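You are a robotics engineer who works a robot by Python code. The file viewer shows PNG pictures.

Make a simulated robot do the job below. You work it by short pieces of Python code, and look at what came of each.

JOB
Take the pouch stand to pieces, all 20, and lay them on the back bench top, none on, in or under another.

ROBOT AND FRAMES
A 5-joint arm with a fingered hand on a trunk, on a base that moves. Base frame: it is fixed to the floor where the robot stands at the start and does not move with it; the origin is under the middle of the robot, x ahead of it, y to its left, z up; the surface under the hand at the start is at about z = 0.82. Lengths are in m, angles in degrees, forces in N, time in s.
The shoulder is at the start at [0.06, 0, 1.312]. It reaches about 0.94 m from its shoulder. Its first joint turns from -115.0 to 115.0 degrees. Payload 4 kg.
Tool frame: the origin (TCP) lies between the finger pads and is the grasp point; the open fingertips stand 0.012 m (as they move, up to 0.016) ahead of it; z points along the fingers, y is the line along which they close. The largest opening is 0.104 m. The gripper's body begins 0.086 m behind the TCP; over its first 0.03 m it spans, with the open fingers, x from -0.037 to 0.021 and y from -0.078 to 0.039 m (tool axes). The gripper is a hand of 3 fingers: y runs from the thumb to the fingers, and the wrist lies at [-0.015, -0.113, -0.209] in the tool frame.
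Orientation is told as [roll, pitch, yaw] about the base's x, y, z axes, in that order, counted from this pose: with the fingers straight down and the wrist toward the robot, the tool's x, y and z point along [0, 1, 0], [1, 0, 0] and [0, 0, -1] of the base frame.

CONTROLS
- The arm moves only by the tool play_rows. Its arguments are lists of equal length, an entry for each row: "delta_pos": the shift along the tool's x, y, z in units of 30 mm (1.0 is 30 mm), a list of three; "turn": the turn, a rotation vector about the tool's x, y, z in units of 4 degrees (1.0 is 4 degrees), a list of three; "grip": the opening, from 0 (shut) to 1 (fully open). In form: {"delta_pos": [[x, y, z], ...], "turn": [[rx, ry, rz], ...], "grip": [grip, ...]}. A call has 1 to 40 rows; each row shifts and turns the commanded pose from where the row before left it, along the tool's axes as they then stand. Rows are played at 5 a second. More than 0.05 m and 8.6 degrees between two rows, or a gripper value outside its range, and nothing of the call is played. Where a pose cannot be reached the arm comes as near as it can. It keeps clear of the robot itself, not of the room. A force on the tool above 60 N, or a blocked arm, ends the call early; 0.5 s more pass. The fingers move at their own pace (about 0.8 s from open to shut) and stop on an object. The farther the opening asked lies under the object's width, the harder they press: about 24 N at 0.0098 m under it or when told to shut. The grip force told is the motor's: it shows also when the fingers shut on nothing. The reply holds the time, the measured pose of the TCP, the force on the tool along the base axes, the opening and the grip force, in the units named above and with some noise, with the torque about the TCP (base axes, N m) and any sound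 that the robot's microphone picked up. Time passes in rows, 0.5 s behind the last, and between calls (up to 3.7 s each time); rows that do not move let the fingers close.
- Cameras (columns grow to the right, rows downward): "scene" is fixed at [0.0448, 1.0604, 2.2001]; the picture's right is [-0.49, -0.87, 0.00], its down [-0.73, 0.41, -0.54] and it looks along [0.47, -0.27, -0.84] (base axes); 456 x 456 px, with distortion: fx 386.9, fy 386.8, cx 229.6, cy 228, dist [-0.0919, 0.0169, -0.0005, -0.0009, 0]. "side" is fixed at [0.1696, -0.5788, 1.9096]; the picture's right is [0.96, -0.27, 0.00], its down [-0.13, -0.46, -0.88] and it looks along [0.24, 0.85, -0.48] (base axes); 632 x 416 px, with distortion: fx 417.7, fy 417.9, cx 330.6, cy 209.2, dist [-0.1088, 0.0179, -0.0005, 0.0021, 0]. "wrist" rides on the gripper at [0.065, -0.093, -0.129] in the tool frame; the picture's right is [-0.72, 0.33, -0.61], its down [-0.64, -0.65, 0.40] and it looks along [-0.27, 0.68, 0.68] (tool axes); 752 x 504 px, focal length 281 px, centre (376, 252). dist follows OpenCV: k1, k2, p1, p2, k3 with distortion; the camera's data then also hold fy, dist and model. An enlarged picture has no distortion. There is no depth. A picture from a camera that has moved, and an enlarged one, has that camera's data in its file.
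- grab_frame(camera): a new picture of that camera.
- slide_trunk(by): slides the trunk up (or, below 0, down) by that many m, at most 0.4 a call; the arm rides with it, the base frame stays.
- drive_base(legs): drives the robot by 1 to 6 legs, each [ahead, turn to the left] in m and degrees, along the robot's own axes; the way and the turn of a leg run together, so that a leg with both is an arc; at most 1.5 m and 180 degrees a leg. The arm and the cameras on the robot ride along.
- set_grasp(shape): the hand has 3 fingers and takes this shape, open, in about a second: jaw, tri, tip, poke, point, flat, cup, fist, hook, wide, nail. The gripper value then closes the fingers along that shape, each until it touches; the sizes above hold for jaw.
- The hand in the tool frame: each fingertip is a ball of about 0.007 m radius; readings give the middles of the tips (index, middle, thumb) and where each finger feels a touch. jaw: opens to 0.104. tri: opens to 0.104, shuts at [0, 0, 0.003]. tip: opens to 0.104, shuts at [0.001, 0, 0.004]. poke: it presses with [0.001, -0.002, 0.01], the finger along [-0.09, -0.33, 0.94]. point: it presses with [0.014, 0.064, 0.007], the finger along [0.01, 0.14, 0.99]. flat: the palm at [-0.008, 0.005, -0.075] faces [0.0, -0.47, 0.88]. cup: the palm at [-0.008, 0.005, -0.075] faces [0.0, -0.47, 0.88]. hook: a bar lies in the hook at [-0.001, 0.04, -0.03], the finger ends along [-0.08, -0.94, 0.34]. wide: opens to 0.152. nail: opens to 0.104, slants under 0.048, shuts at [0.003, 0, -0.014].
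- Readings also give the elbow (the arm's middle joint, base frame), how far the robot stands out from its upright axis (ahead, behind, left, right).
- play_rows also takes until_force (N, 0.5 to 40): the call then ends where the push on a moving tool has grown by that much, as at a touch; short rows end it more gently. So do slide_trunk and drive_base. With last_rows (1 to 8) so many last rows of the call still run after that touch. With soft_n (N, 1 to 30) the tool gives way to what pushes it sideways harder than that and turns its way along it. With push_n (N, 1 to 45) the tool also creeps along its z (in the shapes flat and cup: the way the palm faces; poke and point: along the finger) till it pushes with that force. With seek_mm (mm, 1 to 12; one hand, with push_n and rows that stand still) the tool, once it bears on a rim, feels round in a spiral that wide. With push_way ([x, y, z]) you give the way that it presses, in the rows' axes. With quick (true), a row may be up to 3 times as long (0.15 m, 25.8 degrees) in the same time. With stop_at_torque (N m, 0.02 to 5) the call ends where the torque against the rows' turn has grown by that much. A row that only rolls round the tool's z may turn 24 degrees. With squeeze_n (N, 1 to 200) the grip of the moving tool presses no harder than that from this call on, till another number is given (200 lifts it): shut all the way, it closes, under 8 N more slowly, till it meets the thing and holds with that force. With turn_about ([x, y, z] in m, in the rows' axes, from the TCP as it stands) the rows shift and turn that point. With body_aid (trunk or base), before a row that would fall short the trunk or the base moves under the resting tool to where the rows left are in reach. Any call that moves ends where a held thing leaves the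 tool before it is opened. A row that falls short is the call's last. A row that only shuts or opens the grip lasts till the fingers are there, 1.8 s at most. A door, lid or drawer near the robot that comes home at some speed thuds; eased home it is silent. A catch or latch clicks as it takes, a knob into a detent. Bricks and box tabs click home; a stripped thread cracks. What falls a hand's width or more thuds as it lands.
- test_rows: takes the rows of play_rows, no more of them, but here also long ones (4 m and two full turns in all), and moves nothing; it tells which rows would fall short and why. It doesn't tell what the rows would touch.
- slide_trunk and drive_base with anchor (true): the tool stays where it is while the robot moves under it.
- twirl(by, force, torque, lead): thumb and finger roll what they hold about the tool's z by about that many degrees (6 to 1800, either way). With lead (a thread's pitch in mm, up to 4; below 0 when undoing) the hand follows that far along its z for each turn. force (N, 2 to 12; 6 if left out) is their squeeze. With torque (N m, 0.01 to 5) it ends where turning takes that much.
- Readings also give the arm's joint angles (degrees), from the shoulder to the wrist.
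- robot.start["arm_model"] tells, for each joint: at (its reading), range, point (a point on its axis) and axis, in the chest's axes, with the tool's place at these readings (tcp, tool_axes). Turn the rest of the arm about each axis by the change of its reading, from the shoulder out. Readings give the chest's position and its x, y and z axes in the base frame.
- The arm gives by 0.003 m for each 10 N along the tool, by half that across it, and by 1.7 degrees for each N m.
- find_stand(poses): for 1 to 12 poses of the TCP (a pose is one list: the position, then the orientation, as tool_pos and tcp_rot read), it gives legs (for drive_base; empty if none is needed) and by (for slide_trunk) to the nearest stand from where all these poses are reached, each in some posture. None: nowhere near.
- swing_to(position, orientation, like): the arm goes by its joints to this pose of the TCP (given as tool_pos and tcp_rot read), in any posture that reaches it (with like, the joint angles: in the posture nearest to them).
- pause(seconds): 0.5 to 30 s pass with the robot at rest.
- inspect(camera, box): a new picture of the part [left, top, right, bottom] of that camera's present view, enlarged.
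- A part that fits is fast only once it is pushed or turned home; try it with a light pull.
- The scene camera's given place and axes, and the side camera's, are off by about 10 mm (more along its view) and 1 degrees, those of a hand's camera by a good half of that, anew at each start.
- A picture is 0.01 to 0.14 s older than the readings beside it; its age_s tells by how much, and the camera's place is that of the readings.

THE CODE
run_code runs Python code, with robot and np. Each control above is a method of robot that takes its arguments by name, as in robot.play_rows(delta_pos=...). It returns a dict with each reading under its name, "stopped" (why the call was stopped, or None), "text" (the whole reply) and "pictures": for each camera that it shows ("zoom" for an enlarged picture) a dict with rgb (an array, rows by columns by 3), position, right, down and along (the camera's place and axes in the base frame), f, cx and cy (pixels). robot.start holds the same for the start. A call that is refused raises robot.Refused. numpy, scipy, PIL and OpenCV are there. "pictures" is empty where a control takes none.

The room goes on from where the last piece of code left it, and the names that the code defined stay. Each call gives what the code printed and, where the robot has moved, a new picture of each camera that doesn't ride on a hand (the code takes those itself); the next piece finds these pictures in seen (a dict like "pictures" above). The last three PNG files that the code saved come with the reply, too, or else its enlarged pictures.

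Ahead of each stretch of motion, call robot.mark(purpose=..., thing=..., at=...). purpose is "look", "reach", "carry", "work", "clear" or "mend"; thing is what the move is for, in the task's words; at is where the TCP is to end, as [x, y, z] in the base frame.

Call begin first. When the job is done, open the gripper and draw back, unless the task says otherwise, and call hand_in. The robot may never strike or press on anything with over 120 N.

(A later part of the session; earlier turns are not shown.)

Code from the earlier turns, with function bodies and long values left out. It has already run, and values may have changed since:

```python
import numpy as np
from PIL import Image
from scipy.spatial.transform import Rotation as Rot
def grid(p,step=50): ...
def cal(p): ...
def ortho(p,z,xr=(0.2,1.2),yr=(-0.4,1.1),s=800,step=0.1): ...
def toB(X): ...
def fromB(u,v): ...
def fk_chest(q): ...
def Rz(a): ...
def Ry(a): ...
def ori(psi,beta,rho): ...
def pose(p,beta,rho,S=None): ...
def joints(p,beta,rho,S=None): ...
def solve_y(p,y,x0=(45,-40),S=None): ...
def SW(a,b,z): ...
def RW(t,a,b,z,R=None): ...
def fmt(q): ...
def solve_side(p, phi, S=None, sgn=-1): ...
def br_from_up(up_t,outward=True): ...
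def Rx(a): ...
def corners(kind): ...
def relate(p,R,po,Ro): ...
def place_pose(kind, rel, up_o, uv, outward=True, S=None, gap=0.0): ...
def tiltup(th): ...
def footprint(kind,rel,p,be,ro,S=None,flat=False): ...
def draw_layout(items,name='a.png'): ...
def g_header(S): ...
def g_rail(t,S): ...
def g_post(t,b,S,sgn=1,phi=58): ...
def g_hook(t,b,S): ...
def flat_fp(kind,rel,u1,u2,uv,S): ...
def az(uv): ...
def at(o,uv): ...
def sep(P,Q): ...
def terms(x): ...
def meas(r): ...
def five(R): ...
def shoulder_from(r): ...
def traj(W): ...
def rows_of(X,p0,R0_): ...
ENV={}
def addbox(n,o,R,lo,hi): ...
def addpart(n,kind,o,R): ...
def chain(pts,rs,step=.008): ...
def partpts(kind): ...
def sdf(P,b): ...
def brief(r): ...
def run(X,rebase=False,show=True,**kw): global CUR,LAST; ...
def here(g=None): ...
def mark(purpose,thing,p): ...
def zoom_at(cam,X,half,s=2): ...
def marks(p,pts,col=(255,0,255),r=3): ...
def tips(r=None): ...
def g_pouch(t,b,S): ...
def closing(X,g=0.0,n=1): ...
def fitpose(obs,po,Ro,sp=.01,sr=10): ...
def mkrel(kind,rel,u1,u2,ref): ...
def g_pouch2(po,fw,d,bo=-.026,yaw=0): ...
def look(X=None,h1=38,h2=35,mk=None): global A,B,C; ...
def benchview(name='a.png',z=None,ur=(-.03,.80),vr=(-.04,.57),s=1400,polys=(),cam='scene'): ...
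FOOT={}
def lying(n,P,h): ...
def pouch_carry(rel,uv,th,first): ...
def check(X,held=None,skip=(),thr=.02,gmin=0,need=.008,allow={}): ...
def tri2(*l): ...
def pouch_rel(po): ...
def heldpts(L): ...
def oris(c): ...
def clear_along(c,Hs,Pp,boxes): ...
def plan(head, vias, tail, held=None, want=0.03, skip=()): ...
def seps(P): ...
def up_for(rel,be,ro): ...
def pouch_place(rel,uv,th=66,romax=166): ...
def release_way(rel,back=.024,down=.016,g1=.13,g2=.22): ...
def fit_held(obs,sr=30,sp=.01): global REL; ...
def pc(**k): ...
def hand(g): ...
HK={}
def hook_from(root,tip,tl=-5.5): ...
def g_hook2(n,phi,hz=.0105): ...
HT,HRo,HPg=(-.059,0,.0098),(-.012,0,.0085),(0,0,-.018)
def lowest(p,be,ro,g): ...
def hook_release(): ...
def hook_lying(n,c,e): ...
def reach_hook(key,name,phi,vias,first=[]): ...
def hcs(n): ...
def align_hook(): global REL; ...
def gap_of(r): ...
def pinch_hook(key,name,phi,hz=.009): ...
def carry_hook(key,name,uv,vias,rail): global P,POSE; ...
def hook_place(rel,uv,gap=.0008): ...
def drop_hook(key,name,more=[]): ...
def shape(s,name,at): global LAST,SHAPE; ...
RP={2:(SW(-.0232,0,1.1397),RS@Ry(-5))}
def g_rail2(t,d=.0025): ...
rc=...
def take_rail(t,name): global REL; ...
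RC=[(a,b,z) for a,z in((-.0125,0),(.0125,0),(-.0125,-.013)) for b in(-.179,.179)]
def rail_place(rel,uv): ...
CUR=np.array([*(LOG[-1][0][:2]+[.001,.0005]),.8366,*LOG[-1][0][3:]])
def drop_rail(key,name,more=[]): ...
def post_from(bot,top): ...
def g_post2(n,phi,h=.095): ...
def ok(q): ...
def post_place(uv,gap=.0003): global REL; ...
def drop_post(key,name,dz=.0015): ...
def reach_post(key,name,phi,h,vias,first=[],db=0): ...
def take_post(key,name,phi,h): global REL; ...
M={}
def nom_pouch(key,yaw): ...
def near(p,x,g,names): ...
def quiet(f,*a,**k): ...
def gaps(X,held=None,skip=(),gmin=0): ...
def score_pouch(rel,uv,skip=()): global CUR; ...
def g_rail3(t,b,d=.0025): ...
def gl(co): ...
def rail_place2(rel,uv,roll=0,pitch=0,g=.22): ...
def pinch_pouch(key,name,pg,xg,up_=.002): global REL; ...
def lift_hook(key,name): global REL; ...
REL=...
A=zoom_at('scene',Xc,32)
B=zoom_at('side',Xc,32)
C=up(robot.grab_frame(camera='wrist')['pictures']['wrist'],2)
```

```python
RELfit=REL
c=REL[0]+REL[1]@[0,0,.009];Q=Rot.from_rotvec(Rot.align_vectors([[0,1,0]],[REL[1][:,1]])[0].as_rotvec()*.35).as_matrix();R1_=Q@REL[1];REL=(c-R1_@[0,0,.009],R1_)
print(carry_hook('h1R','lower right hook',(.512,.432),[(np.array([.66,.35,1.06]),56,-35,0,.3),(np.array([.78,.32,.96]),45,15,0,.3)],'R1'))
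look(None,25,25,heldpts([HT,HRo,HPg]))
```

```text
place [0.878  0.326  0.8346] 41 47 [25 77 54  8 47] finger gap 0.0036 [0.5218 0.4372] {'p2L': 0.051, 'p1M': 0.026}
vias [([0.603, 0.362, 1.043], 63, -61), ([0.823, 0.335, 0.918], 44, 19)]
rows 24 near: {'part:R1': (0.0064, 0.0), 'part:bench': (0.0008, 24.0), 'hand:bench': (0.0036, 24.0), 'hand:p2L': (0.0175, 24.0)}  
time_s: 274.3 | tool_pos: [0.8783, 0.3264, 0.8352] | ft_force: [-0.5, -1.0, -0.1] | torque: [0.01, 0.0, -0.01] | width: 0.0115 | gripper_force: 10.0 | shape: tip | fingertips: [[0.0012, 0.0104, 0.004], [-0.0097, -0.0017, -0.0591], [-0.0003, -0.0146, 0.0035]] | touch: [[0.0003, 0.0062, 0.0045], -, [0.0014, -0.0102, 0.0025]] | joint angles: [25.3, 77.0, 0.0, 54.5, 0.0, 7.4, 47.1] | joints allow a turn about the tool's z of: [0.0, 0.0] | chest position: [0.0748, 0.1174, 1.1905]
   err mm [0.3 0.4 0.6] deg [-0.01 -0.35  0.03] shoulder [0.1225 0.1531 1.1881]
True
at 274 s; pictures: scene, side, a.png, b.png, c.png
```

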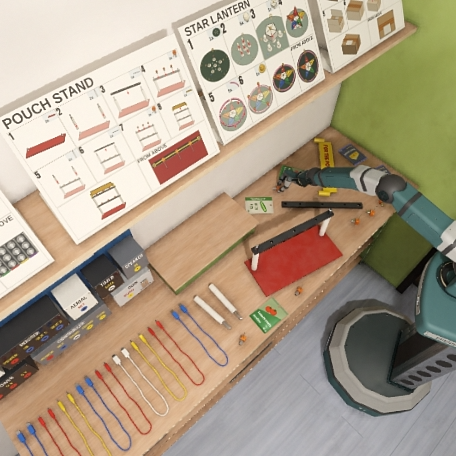

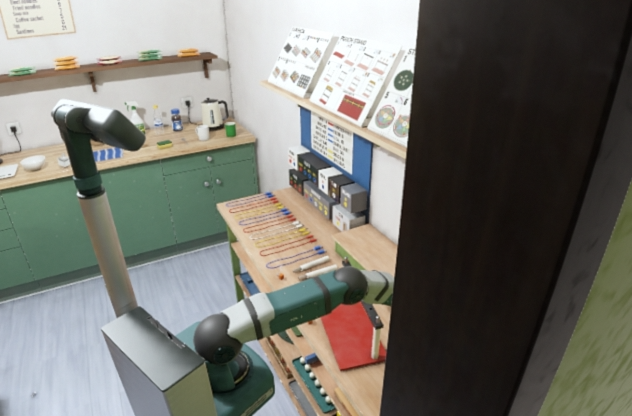

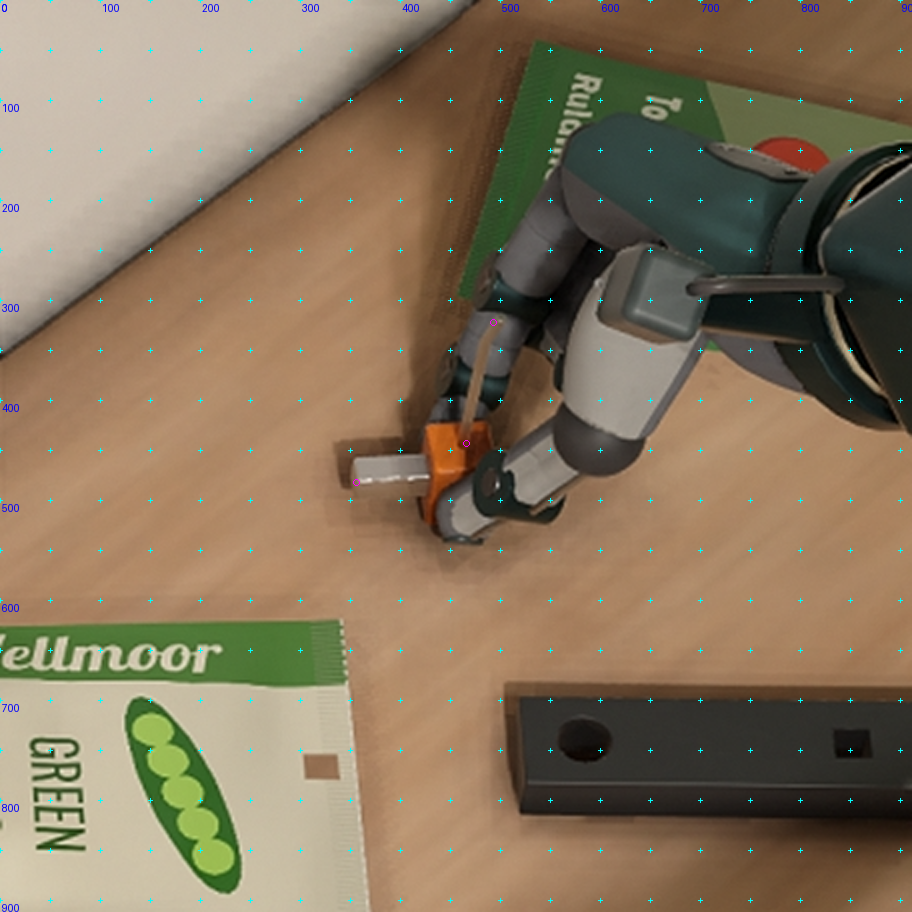

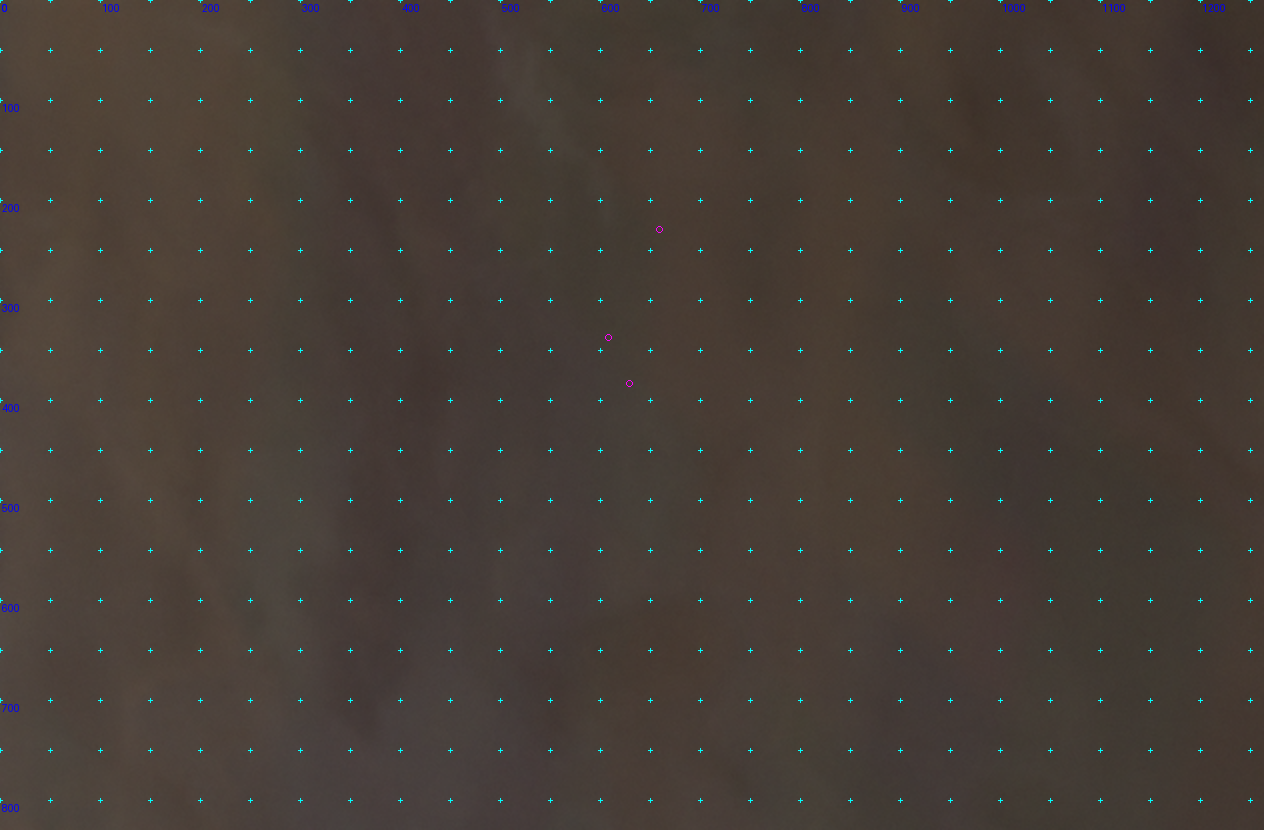

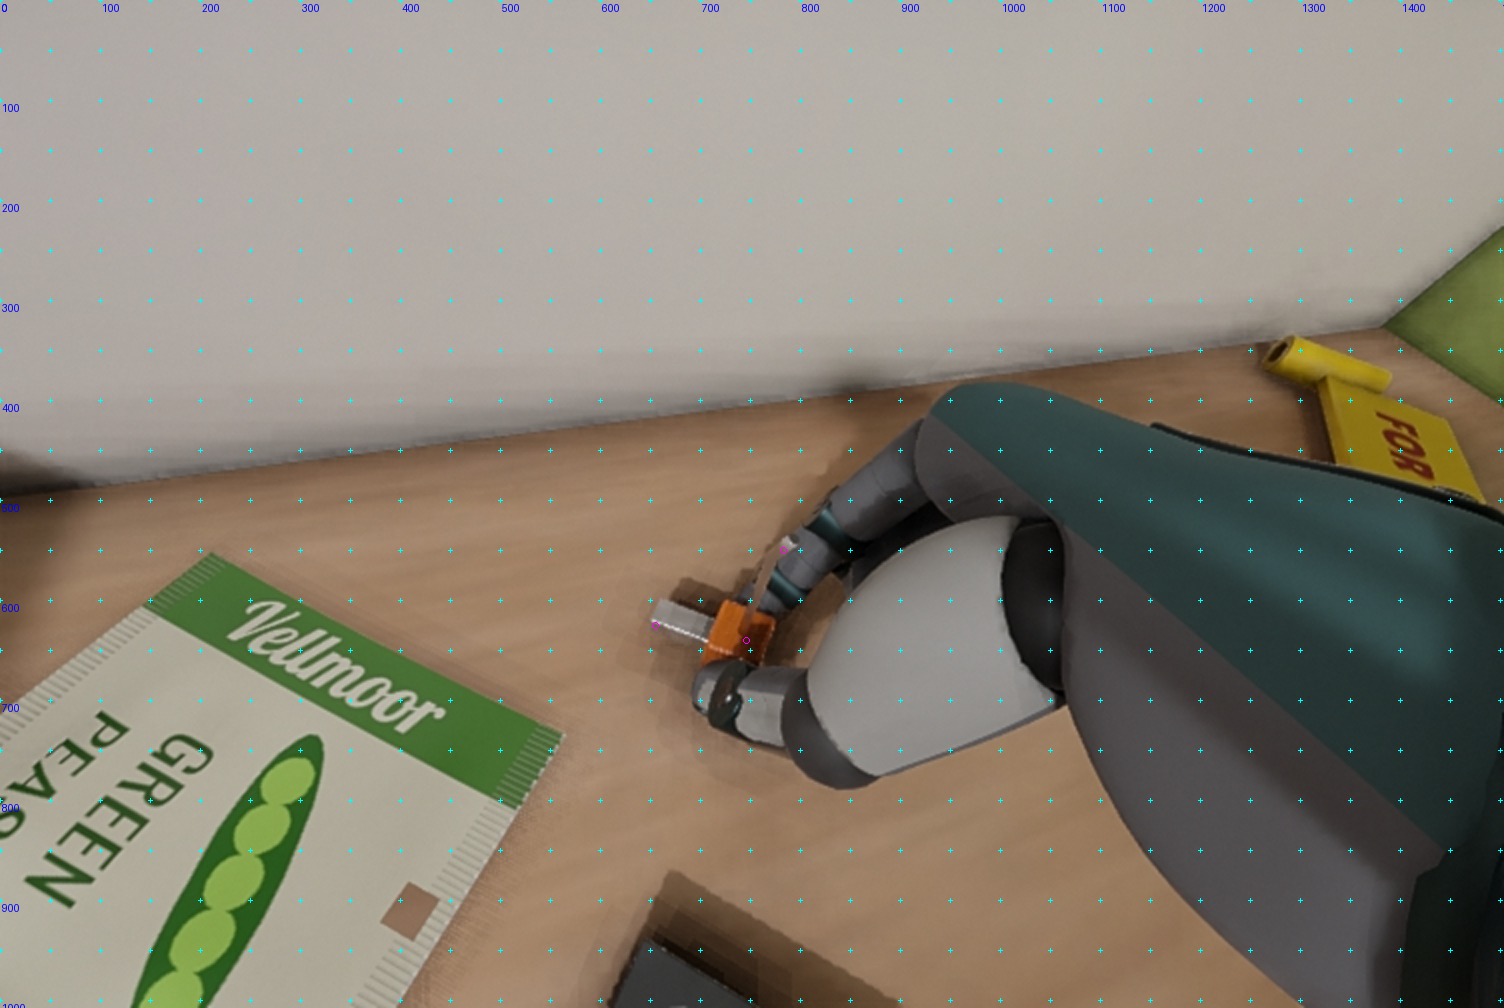

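```python
p=CUR[:3].copy()
print(drop_hook('h1R','lower right hook',more=[(p+[-.05,.015,.14],CUR[3]-4,CUR[4]-6,.5,.25)]))
Xc=SW(0,0,.985)
A=zoom_at('scene',Xc,48);B=zoom_at('side',Xc,48)
mk=np.array([RP[1][0]+RP[1][1]@[x,y,0] for x in(-.0125,.0125) for y in(-.179,.179)]+[M['pinL'],M['pinR']])
for im,n in((A,'a'),(B,'b')): Image.fromarray(grid(marks(im,mk))).save(n+'.png')
px=benchview('c.png',ur=(.15,.98),polys=list(FOOT.values()))
```

```text
rows 7 near: {'hand:p2L': (0.0175, 0.0), 'hand:bench': (0.0034, 1.0), 'hand:h1R': (-0.0018, 0.0)}  
time_s: 276.8 | tool_pos: [0.8278, 0.3406, 0.9753] | ft_force: [-0.5, -0.5, 0.4] | torque: [0.0, 0.01, 0.0] | width: 0.0503 | gripper_force: 0.1 | shape: tip | fingertips: [[0.0, 0.0327, 0.004], [-0.0091, -0.0037, -0.0468], [0.0, -0.034, 0.0034]] | joint angles: [23.3, 53.8, 0.0, 73.7, 0.0, 15.6, 40.9] | joints allow a turn about the tool's z of: [0.0, 0.0] | chest position: [0.0748, 0.1175, 1.1904]
   err mm [-0.2 -0.4  0.7] deg [-0.06 -0.22  0.18] shoulder [0.1236 0.1525 1.1895]
True
at 277 s; pictures: scene, side, a.png, b.png, c.png
```

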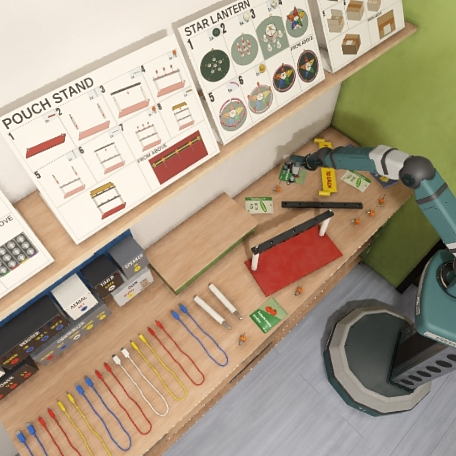

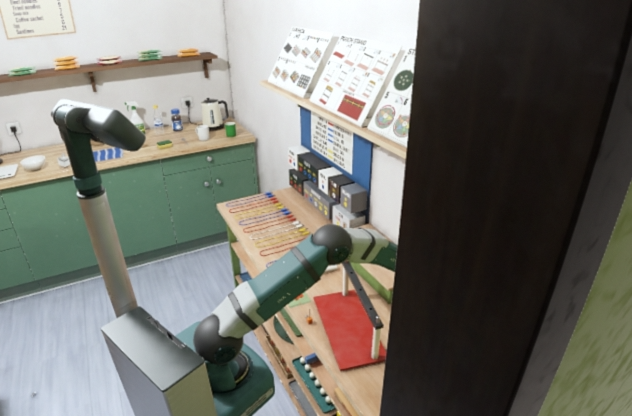

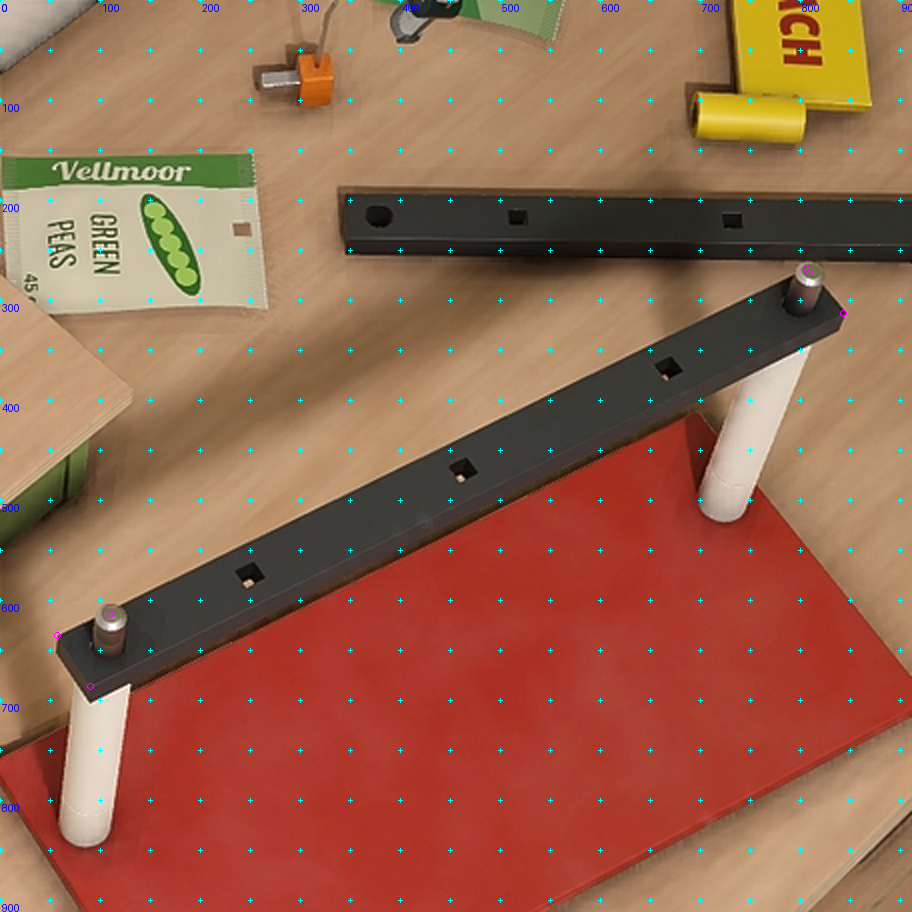

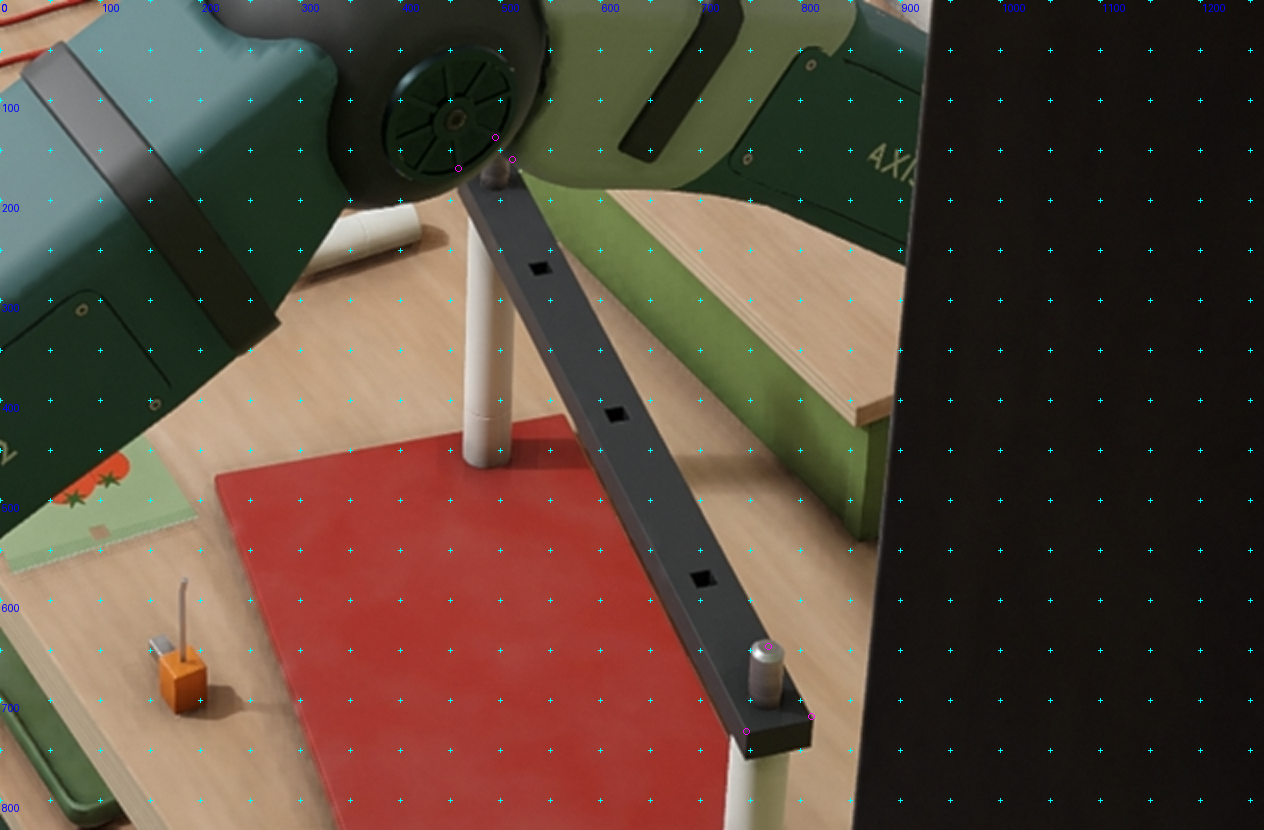

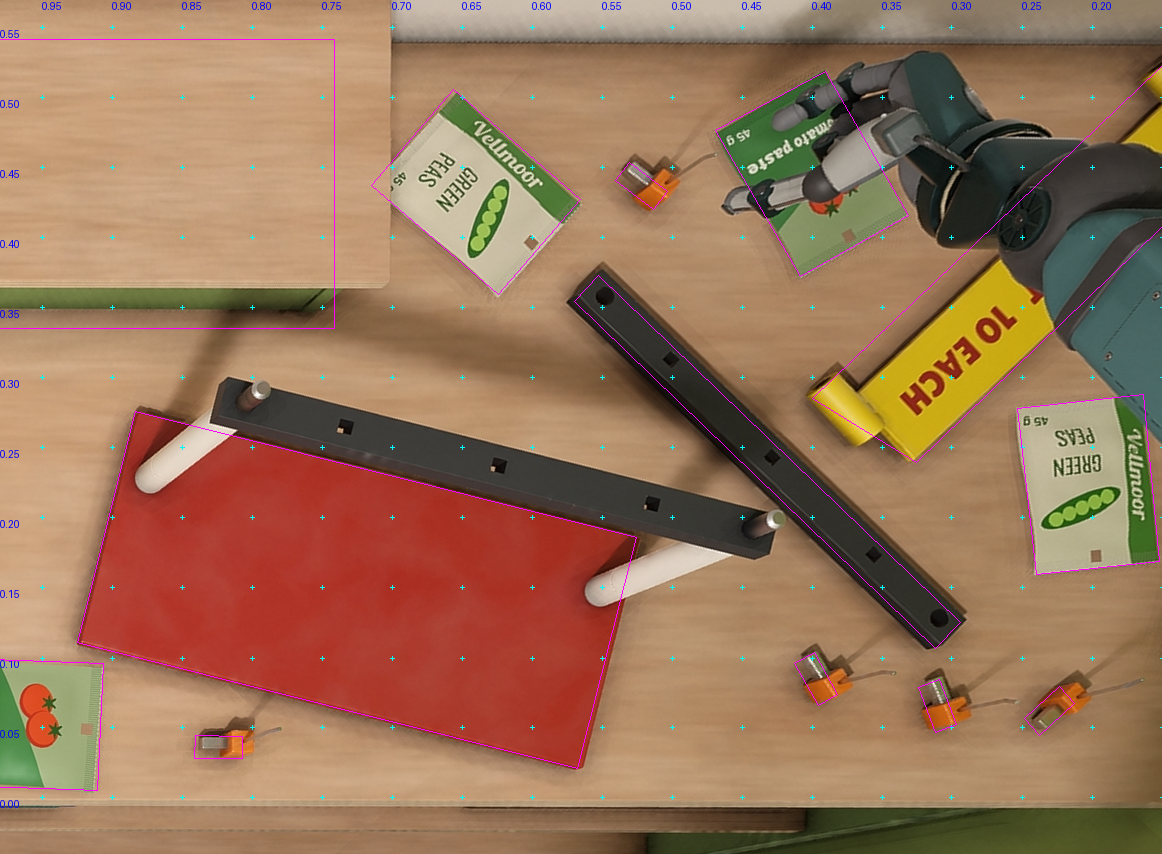

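```python
SHAPE='jaw';best=[]
try:
  for b in(0,-.02,-.035):
    pgR,xgR=g_rail3(1,b);relR=relate(pgR,pose(pgR,*xgR)[0],*RP[1])
    for roll in(8,12,16):
        res=[]
        for u in np.arange(.47,.535,.005):
            for v in np.arange(-.012,.013,.003)+.207+(u-.5)*.65:
                tl,PR,_,hh=quiet(rail_place2,relR,(u,v),roll,0);s=min(seps(PR).values())
                if s<.009: continue
                g=gaps(np.array([[*w[0],w[1],w[2],.33] for w in tl]),None,skip=[n for n in ENV if n not in('R2','T1R','base','h2L','h2M')]);k=min(g,key=g.get);res.append((min(g[k]+.002,s),round(float(u),3),round(float(v),3),k,g[k],s,round(float(hh),4)))
        if res: print(b,roll,sorted(res)[-1])
finally: SHAPE='tip'
print(rc(2) if False else RC)
```

```text
0 8 (0.012, 0.485, 0.197, 'hand:T1R', 0.01, 0.013, 0.003)
0 12 (0.014, 0.49, 0.197, 'hand:base', 0.012, 0.014, 0.0036)
0 16 (0.013, 0.485, 0.194, 'hand:base', 0.018, 0.013, 0.0048)
-0.02 8 (0.013, 0.505, 0.207, 'hand:T1R', 0.011, 0.015, 0.0027)
-0.02 12 (0.015, 0.5, 0.204, 'hand:R2', 0.016, 0.015, 0.0036)
-0.02 16 (0.014, 0.485, 0.194, 'hand:R2', 0.016, 0.014, 0.0049)
-0.035 8 (0.015, 0.51, 0.21, 'hand:R2', 0.013, 0.016, 0.0025)
-0.035 12 (0.015, 0.505, 0.207, 'hand:R2', 0.014, 0.015, 0.0037)
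-0.035 16 (0.014, 0.49, 0.197, 'hand:R2', 0.015, 0.014, 0.0049)
[(-0.0125, -0.179, 0), (-0.0125, 0.179, 0), (0.0125, -0.179, 0), (0.0125, 0.179, 0), (-0.0125, -0.179, -0.013), (-0.0125, 0.179, -0.013)]
at 277 s; pictures: none, as the robot has not moved
```

```python
def g_rail2(t,d=.0025): return g_rail3(t,-.015,d)
pg,xg=g_rail2(1);Rg,_=pose(pg,*xg);pre=pg-Rg[:,2]*.015+[0,0,.018]
if shape('jaw','lower rail',pg):
    W=plan([here()],[(np.array([.74,.38,1.03]),42,40,.75,.3),(np.array([.64,.425,1.06]),46,39,.55,.3)],[(pre+[.003,-.005,.018],xg[0]-1,xg[1],.46,.25),(pre,*xg,.44,.1)],want=.04);X=traj(W)
    if check(X,thr=.04):
        mark('reach','lower rail',pg);r=run(X)
        look(pg,30,28,np.array([RP[1][0]+RP[1][1]@[x,y,0] for x in(-.0125,.0125) for y in(-.05,0,.05)]))
else: SHAPE='tip'
```

```text
rows 0 near: {}  
[[0.0064, 0.0578, 0.0036], [-0.011, 0.0521, 0.0051], [0.0, -0.0589, 0.0021]] None
vias [([0.726, 0.384, 1.007], 40, 40), ([0.64, 0.421, 1.03], 42, 39)]
rows 8 near: {'hand:R1': (0.0201, 8.0)}  
time_s: 279.9 | tool_pos: [0.5907, 0.4445, 1.015] | ft_force: [0.3, -0.2, 0.3] | torque: [0.01, 0.02, 0.02] | width: 0.0524 | gripper_force: 5.3 | shape: jaw | fingertips: [[0.0056, 0.0324, 0.0039], [-0.0108, 0.0334, 0.0044], [-0.0001, -0.0324, 0.0022]] | joint angles: [7.1, 25.8, 0.0, 123.7, 0.0, -15.5, 38.5] | joints allow a turn about the tool's z of: [0.0, 0.0] | chest position: [0.0747, 0.1175, 1.1905]
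   err mm [-1.2 -1.1  0.7] deg [ 0.06 -0.4  -0.15] shoulder [0.1229 0.1528 1.1888]
at 280 s; pictures: scene, side, a.png, b.png, c.png
```

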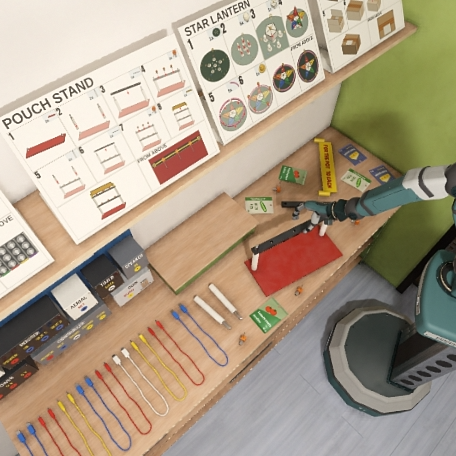

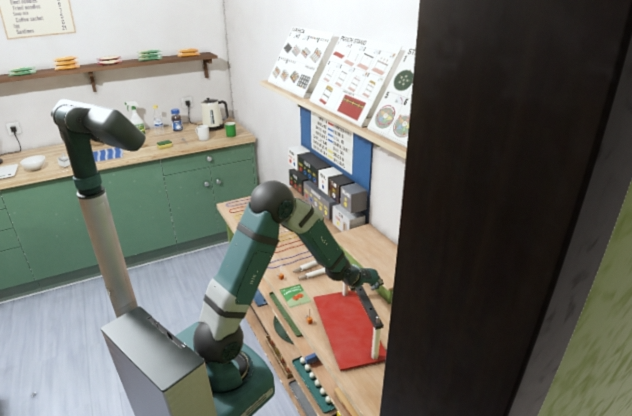

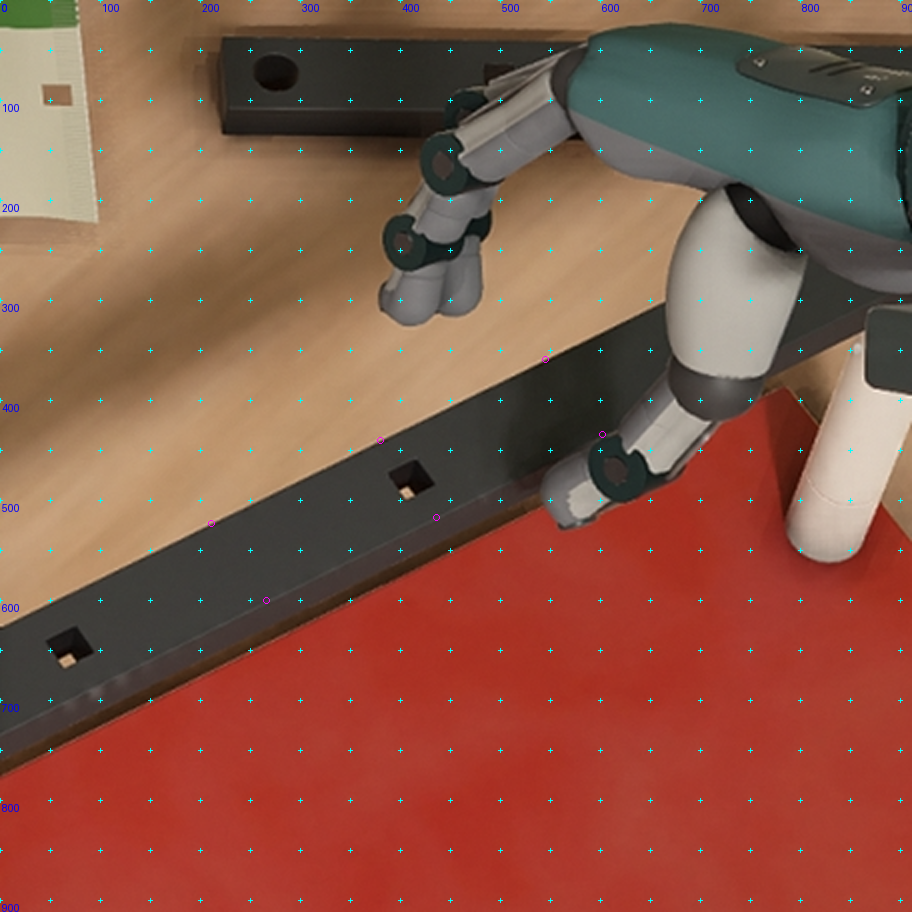

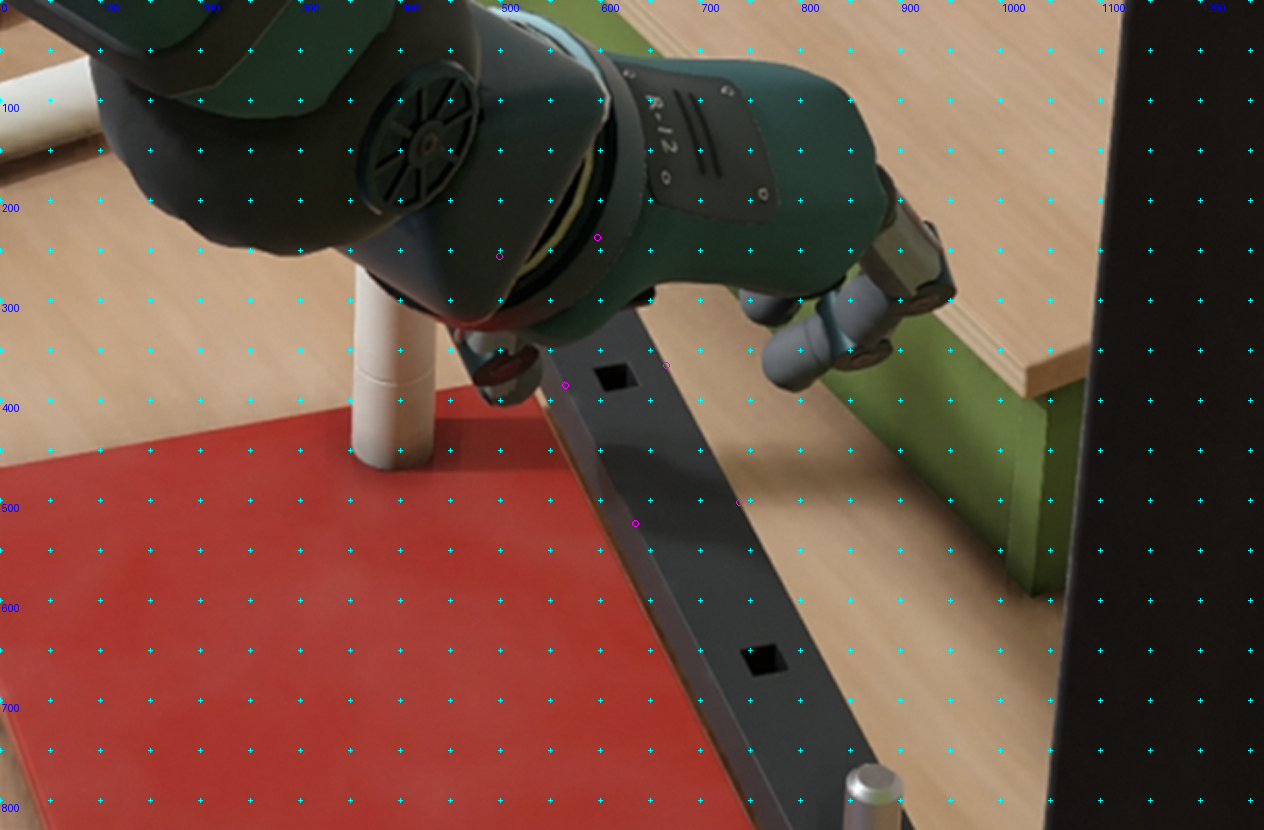

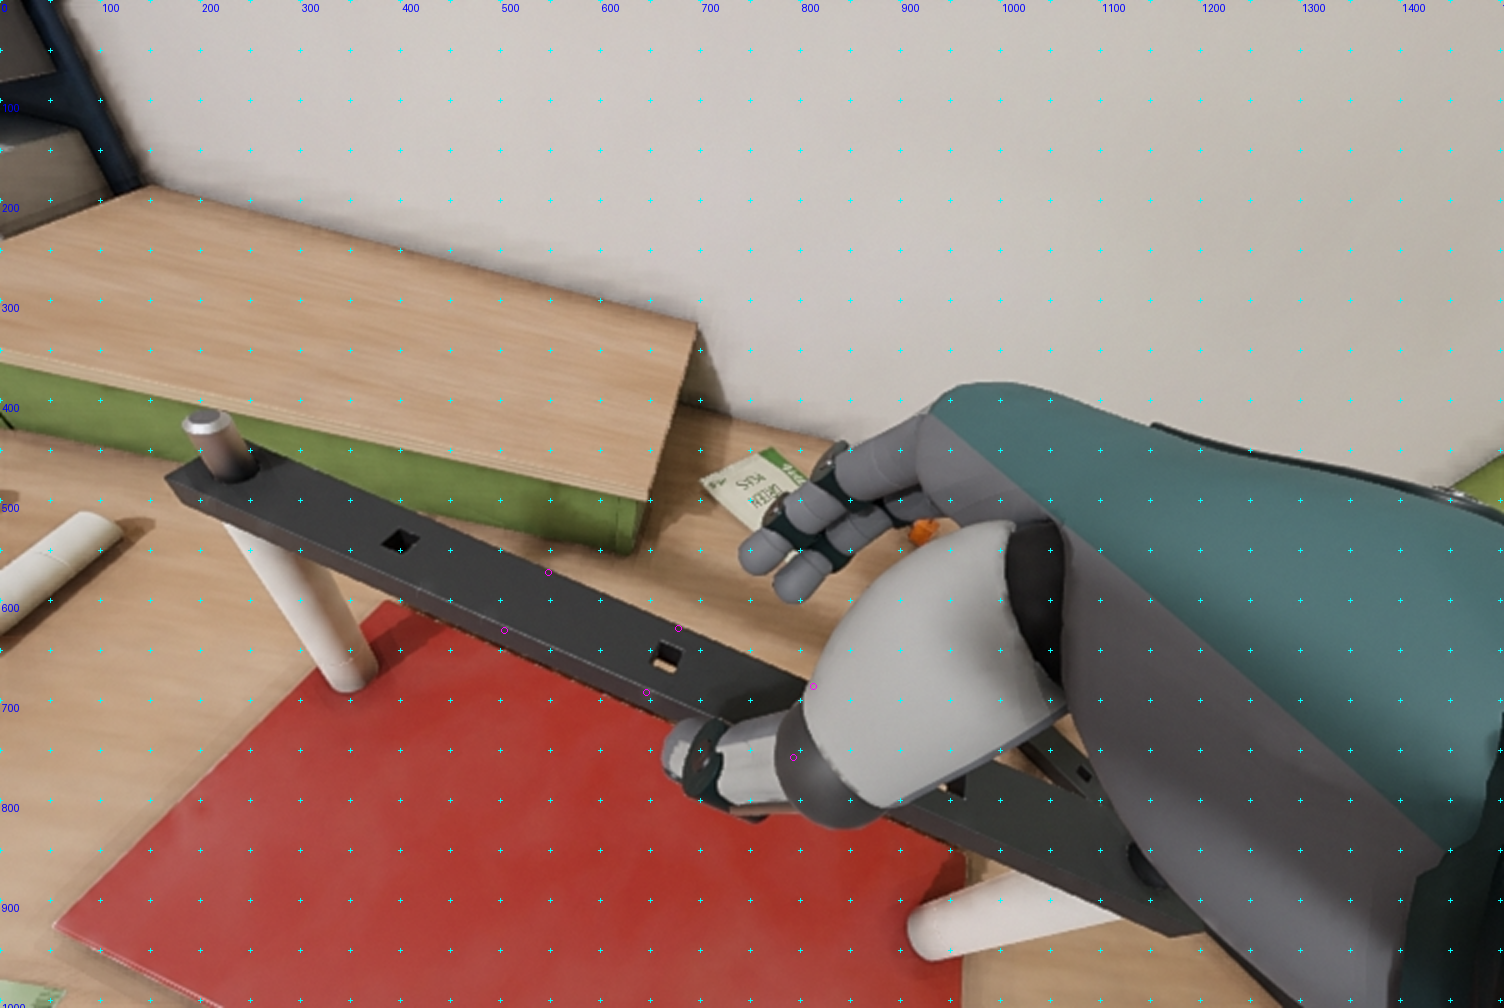

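```python
def take_rail(t,name):
    global REL
    pg,xg=g_rail2(t);X=traj([here(),(pg,*xg,.38,.06)])
    if not check(X,thr=.01,need=0.002): return False
    mark('reach',name,pg);r=run(closing(X),squeeze_n=18)
    if r['stopped'] or not .017<r['width']<.029: return False
    REL=relate(CUR[:3],pose(CUR[:3],*CUR[3:5])[0],*RP[t]);ENV.pop('R%d'%t)
    e=CUR[:3]+Ry(-1.8)[:,2]*.047
    mark('work',name+': lift it off the post pegs',e);r=run(traj([here(),(e,CUR[3],CUR[4],0,.05)]),until_force=4);return r['stopped'] is None
print(take_rail(1,'lower rail'))
look(CUR[:3]-[0,0,.02],52,52,heldpts(RC))
```

```text
rows 4 near: {'hand:R1': (0.0073, 4.0)}  
time_s: 282.7 | tool_pos: [0.5928, 0.4512, 0.984] | ft_force: [-0.5, 0.7, 0.3] | torque: [0.01, 0.01, -0.01] | width: 0.0185 | gripper_force: 17.7 | shape: jaw | fingertips: [[0.0059, 0.0151, 0.0033], [-0.0111, 0.0158, 0.004], [0.0, -0.0199, 0.0024]] | touch: [[0.0062, 0.0116, 0.0048], [-0.0114, 0.0112, 0.0042], [-0.0003, -0.0151, 0.0028]] | joint angles: [6.5, 31.0, 0.0, 122.5, 0.0, -19.4, 38.6] | joints allow a turn about the tool's z of: [0.0, 0.0] | chest position: [0.0748, 0.1175, 1.1904]
   err mm [ 0.5 -1.1  1.1] deg [ 0.07 -0.3  -0.13] shoulder [0.124  0.1523 1.1898]
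time_s: 285.2 | tool_pos: [0.5912, 0.4501, 1.0305] | ft_force: [0.1, 0.0, -1.9] | torque: [0.0, -0.02, -0.01] | width: 0.0182 | gripper_force: 18.1 | shape: jaw | fingertips: [[0.0075, 0.0151, 0.004], [-0.0111, 0.0158, 0.004], [0.0, -0.0199, 0.0024]] | touch: [[0.0066, 0.0108, 0.0038], [-0.011, 0.0113, 0.0035], [-0.0002, -0.0151, 0.003]] | joint angles: [6.5, 24.0, 0.0, 122.9, 0.0, -12.8, 38.6] | joints allow a turn about the tool's z of: [0.0, 0.0] | chest position: [0.0748, 0.1175, 1.1904]
   err mm [ 0.4 -2.2  0.6] deg [ 0.07 -0.3  -0.1 ] shoulder [0.1236 0.1518 1.1891]
True
at 285 s; pictures: scene, side, a.png, b.png, c.png
```

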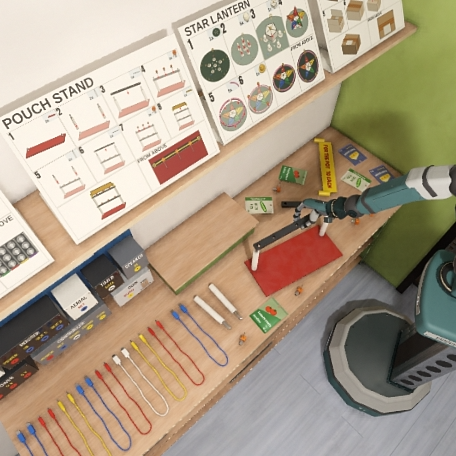

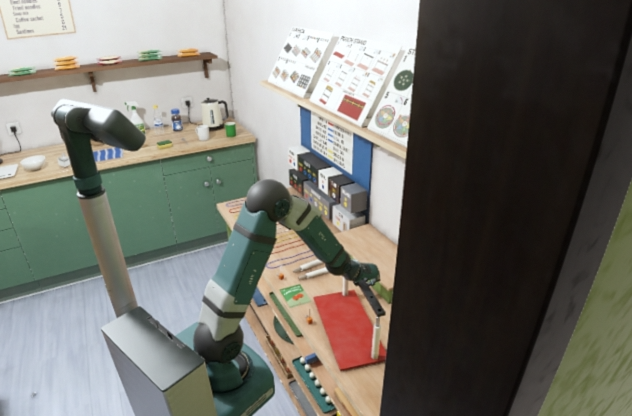

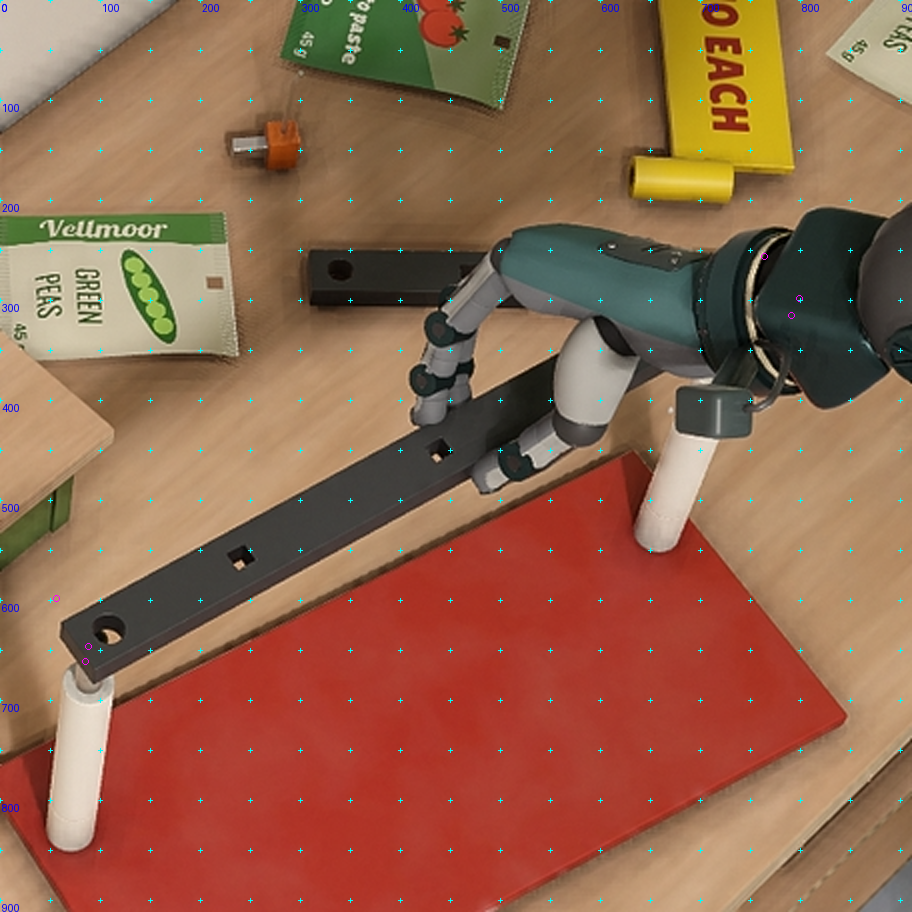

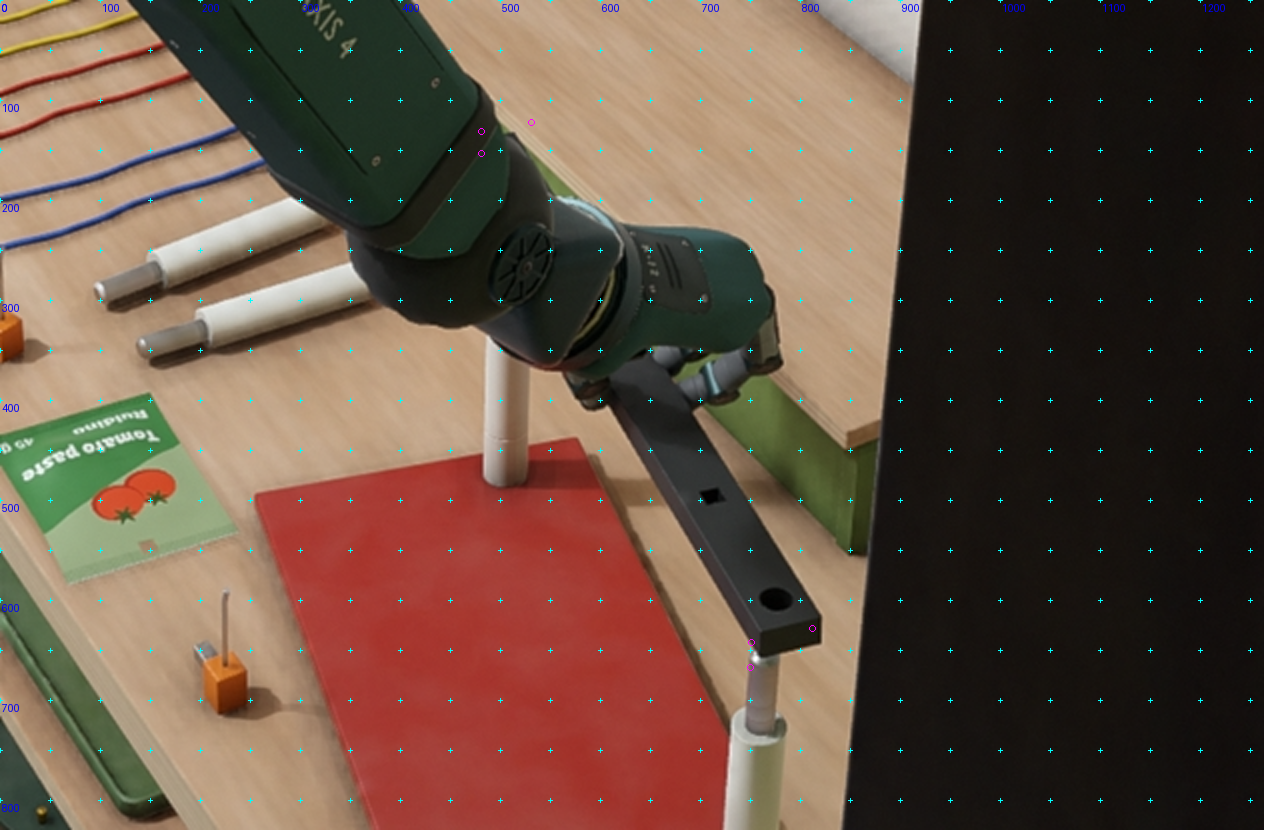

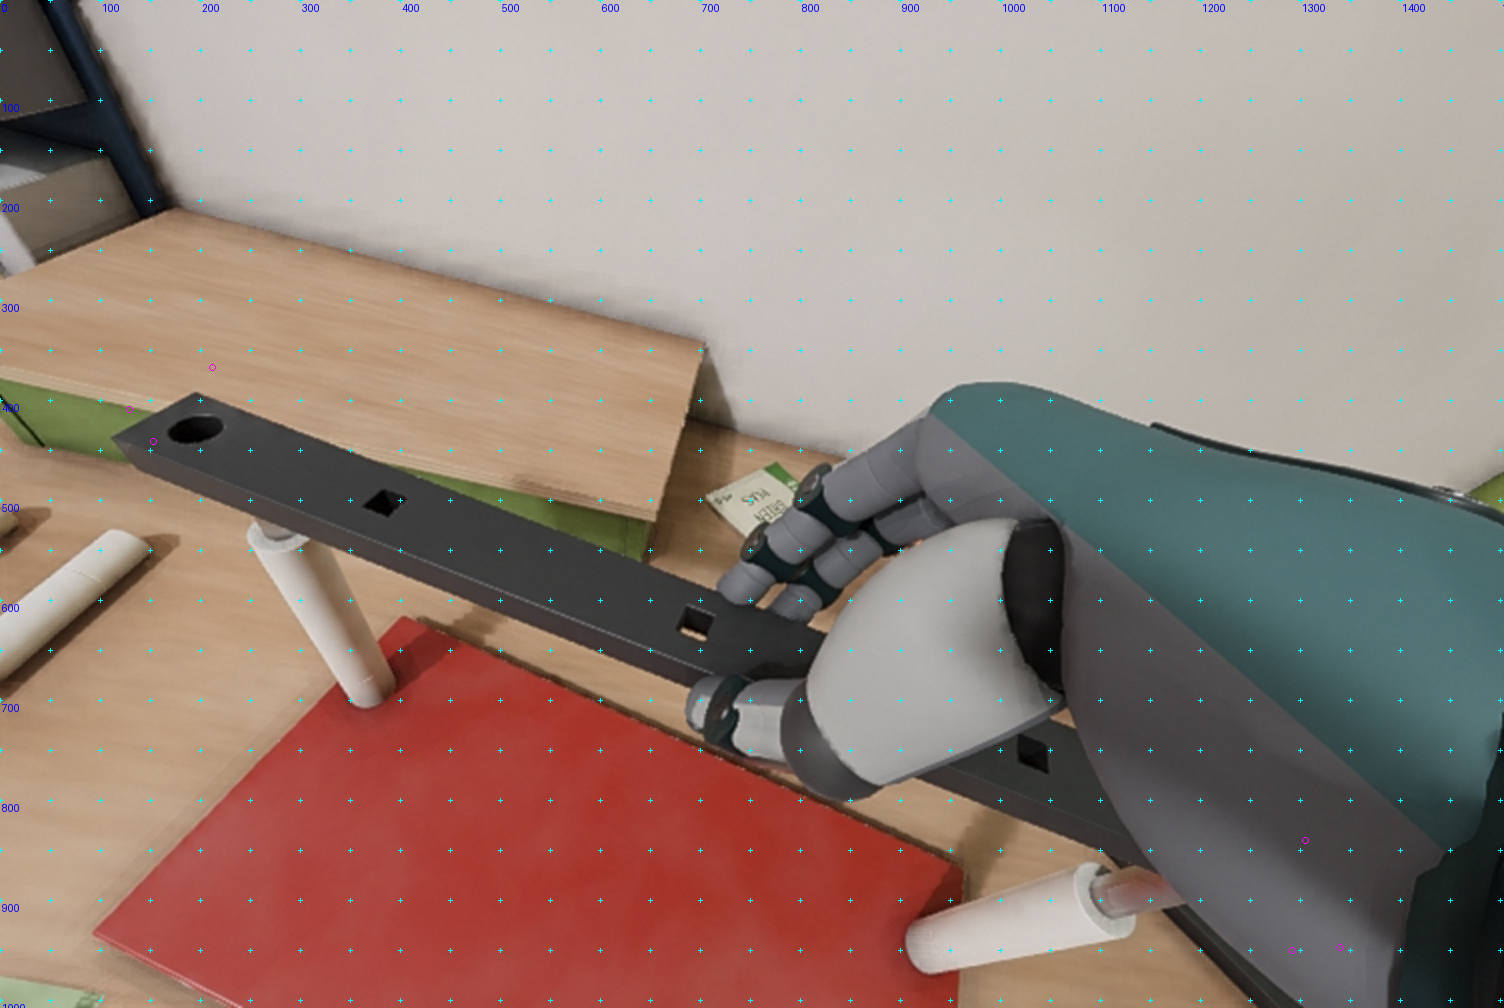

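```python
fit_held([(RC[1],A,(93,670)),(RC[3],A,(62,623)),(RC[5],A,(92,684)),(RC[0],B,(761,631)),(RC[2],B,(821,614)),(RC[4],B,(760,658)),(RC[1],C,(112,438)),(RC[3],C,(195,393)),(RC[5],C,(138,470))])
hp=heldpts([(0,.165,-.013),(0,-.165,-.013)]);print('under the holes',hp,M['pinL'],M['pinR'])
for roll in(8,12,16):
    res=[]
    for u in np.arange(.47,.535,.005):
        for v in np.arange(-.015,.016,.002)+.207+(u-.5)*.65:
            tl,PR,_,hh=quiet(rail_place2,REL,(u,v),roll,0);s=min(seps(PR).values())
            if s<.009: continue
            g=gaps(np.array([[*w[0],w[1],w[2],.33] for w in tl]),None,skip=[n for n in ENV if n not in('R2','T1R','base','h2L','h2M')]);k=min(g,key=g.get);res.append((min(g[k]+.002,s),round(float(u),3),round(float(v),3),k,g[k],s,round(float(hh),4)))
    for r_ in sorted(res)[-3:]: print(roll,r_)
```

```text
shift mm [-1.6  1.8 -1.6] turn [-1.7 -0.3  1.8] res mm [ 0.3 -0.3 -0.6 -0.4 -0.1 -0.2 -0.1 -0.1  0.   0.7  0.1 -0.5 -0.2  0.4 -0.2  0.2  0.2 -0. ]
[ 0.0154 -0.0016  0.0066] [[0.03, 0.88, 0.47], [1.0, -0.03, -0.01], [0.01, 0.47, -0.88]]
under the holes [[0.5874 0.6314 1.0139]
 [0.5931 0.3016 1.023 ]] [0.5943 0.6318 1.0098] [0.5901 0.3028 1.0092]
8 (0.013, 0.495, 0.203, 'hand:R2', 0.011, 0.014, 0.002)
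8 (0.013, 0.5, 0.204, 'hand:T1R', 0.011, 0.013, 0.002)
8 (0.013, 0.505, 0.205, 'hand:base', 0.011, 0.013, 0.002)
12 (0.014, 0.5, 0.202, 'hand:R2', 0.016, 0.014, 0.0023)
12 (0.015, 0.495, 0.201, 'hand:R2', 0.014, 0.015, 0.0023)
12 (0.015, 0.5, 0.204, 'hand:R2', 0.015, 0.015, 0.0023)
16 (0.013, 0.5, 0.202, 'hand:base', 0.017, 0.013, 0.0034)
16 (0.013, 0.505, 0.205, 'hand:base', 0.012, 0.013, 0.0034)
16 (0.014, 0.485, 0.194, 'hand:R2', 0.015, 0.014, 0.0034)
at 285 s; pictures: none, as the robot has not moved
```

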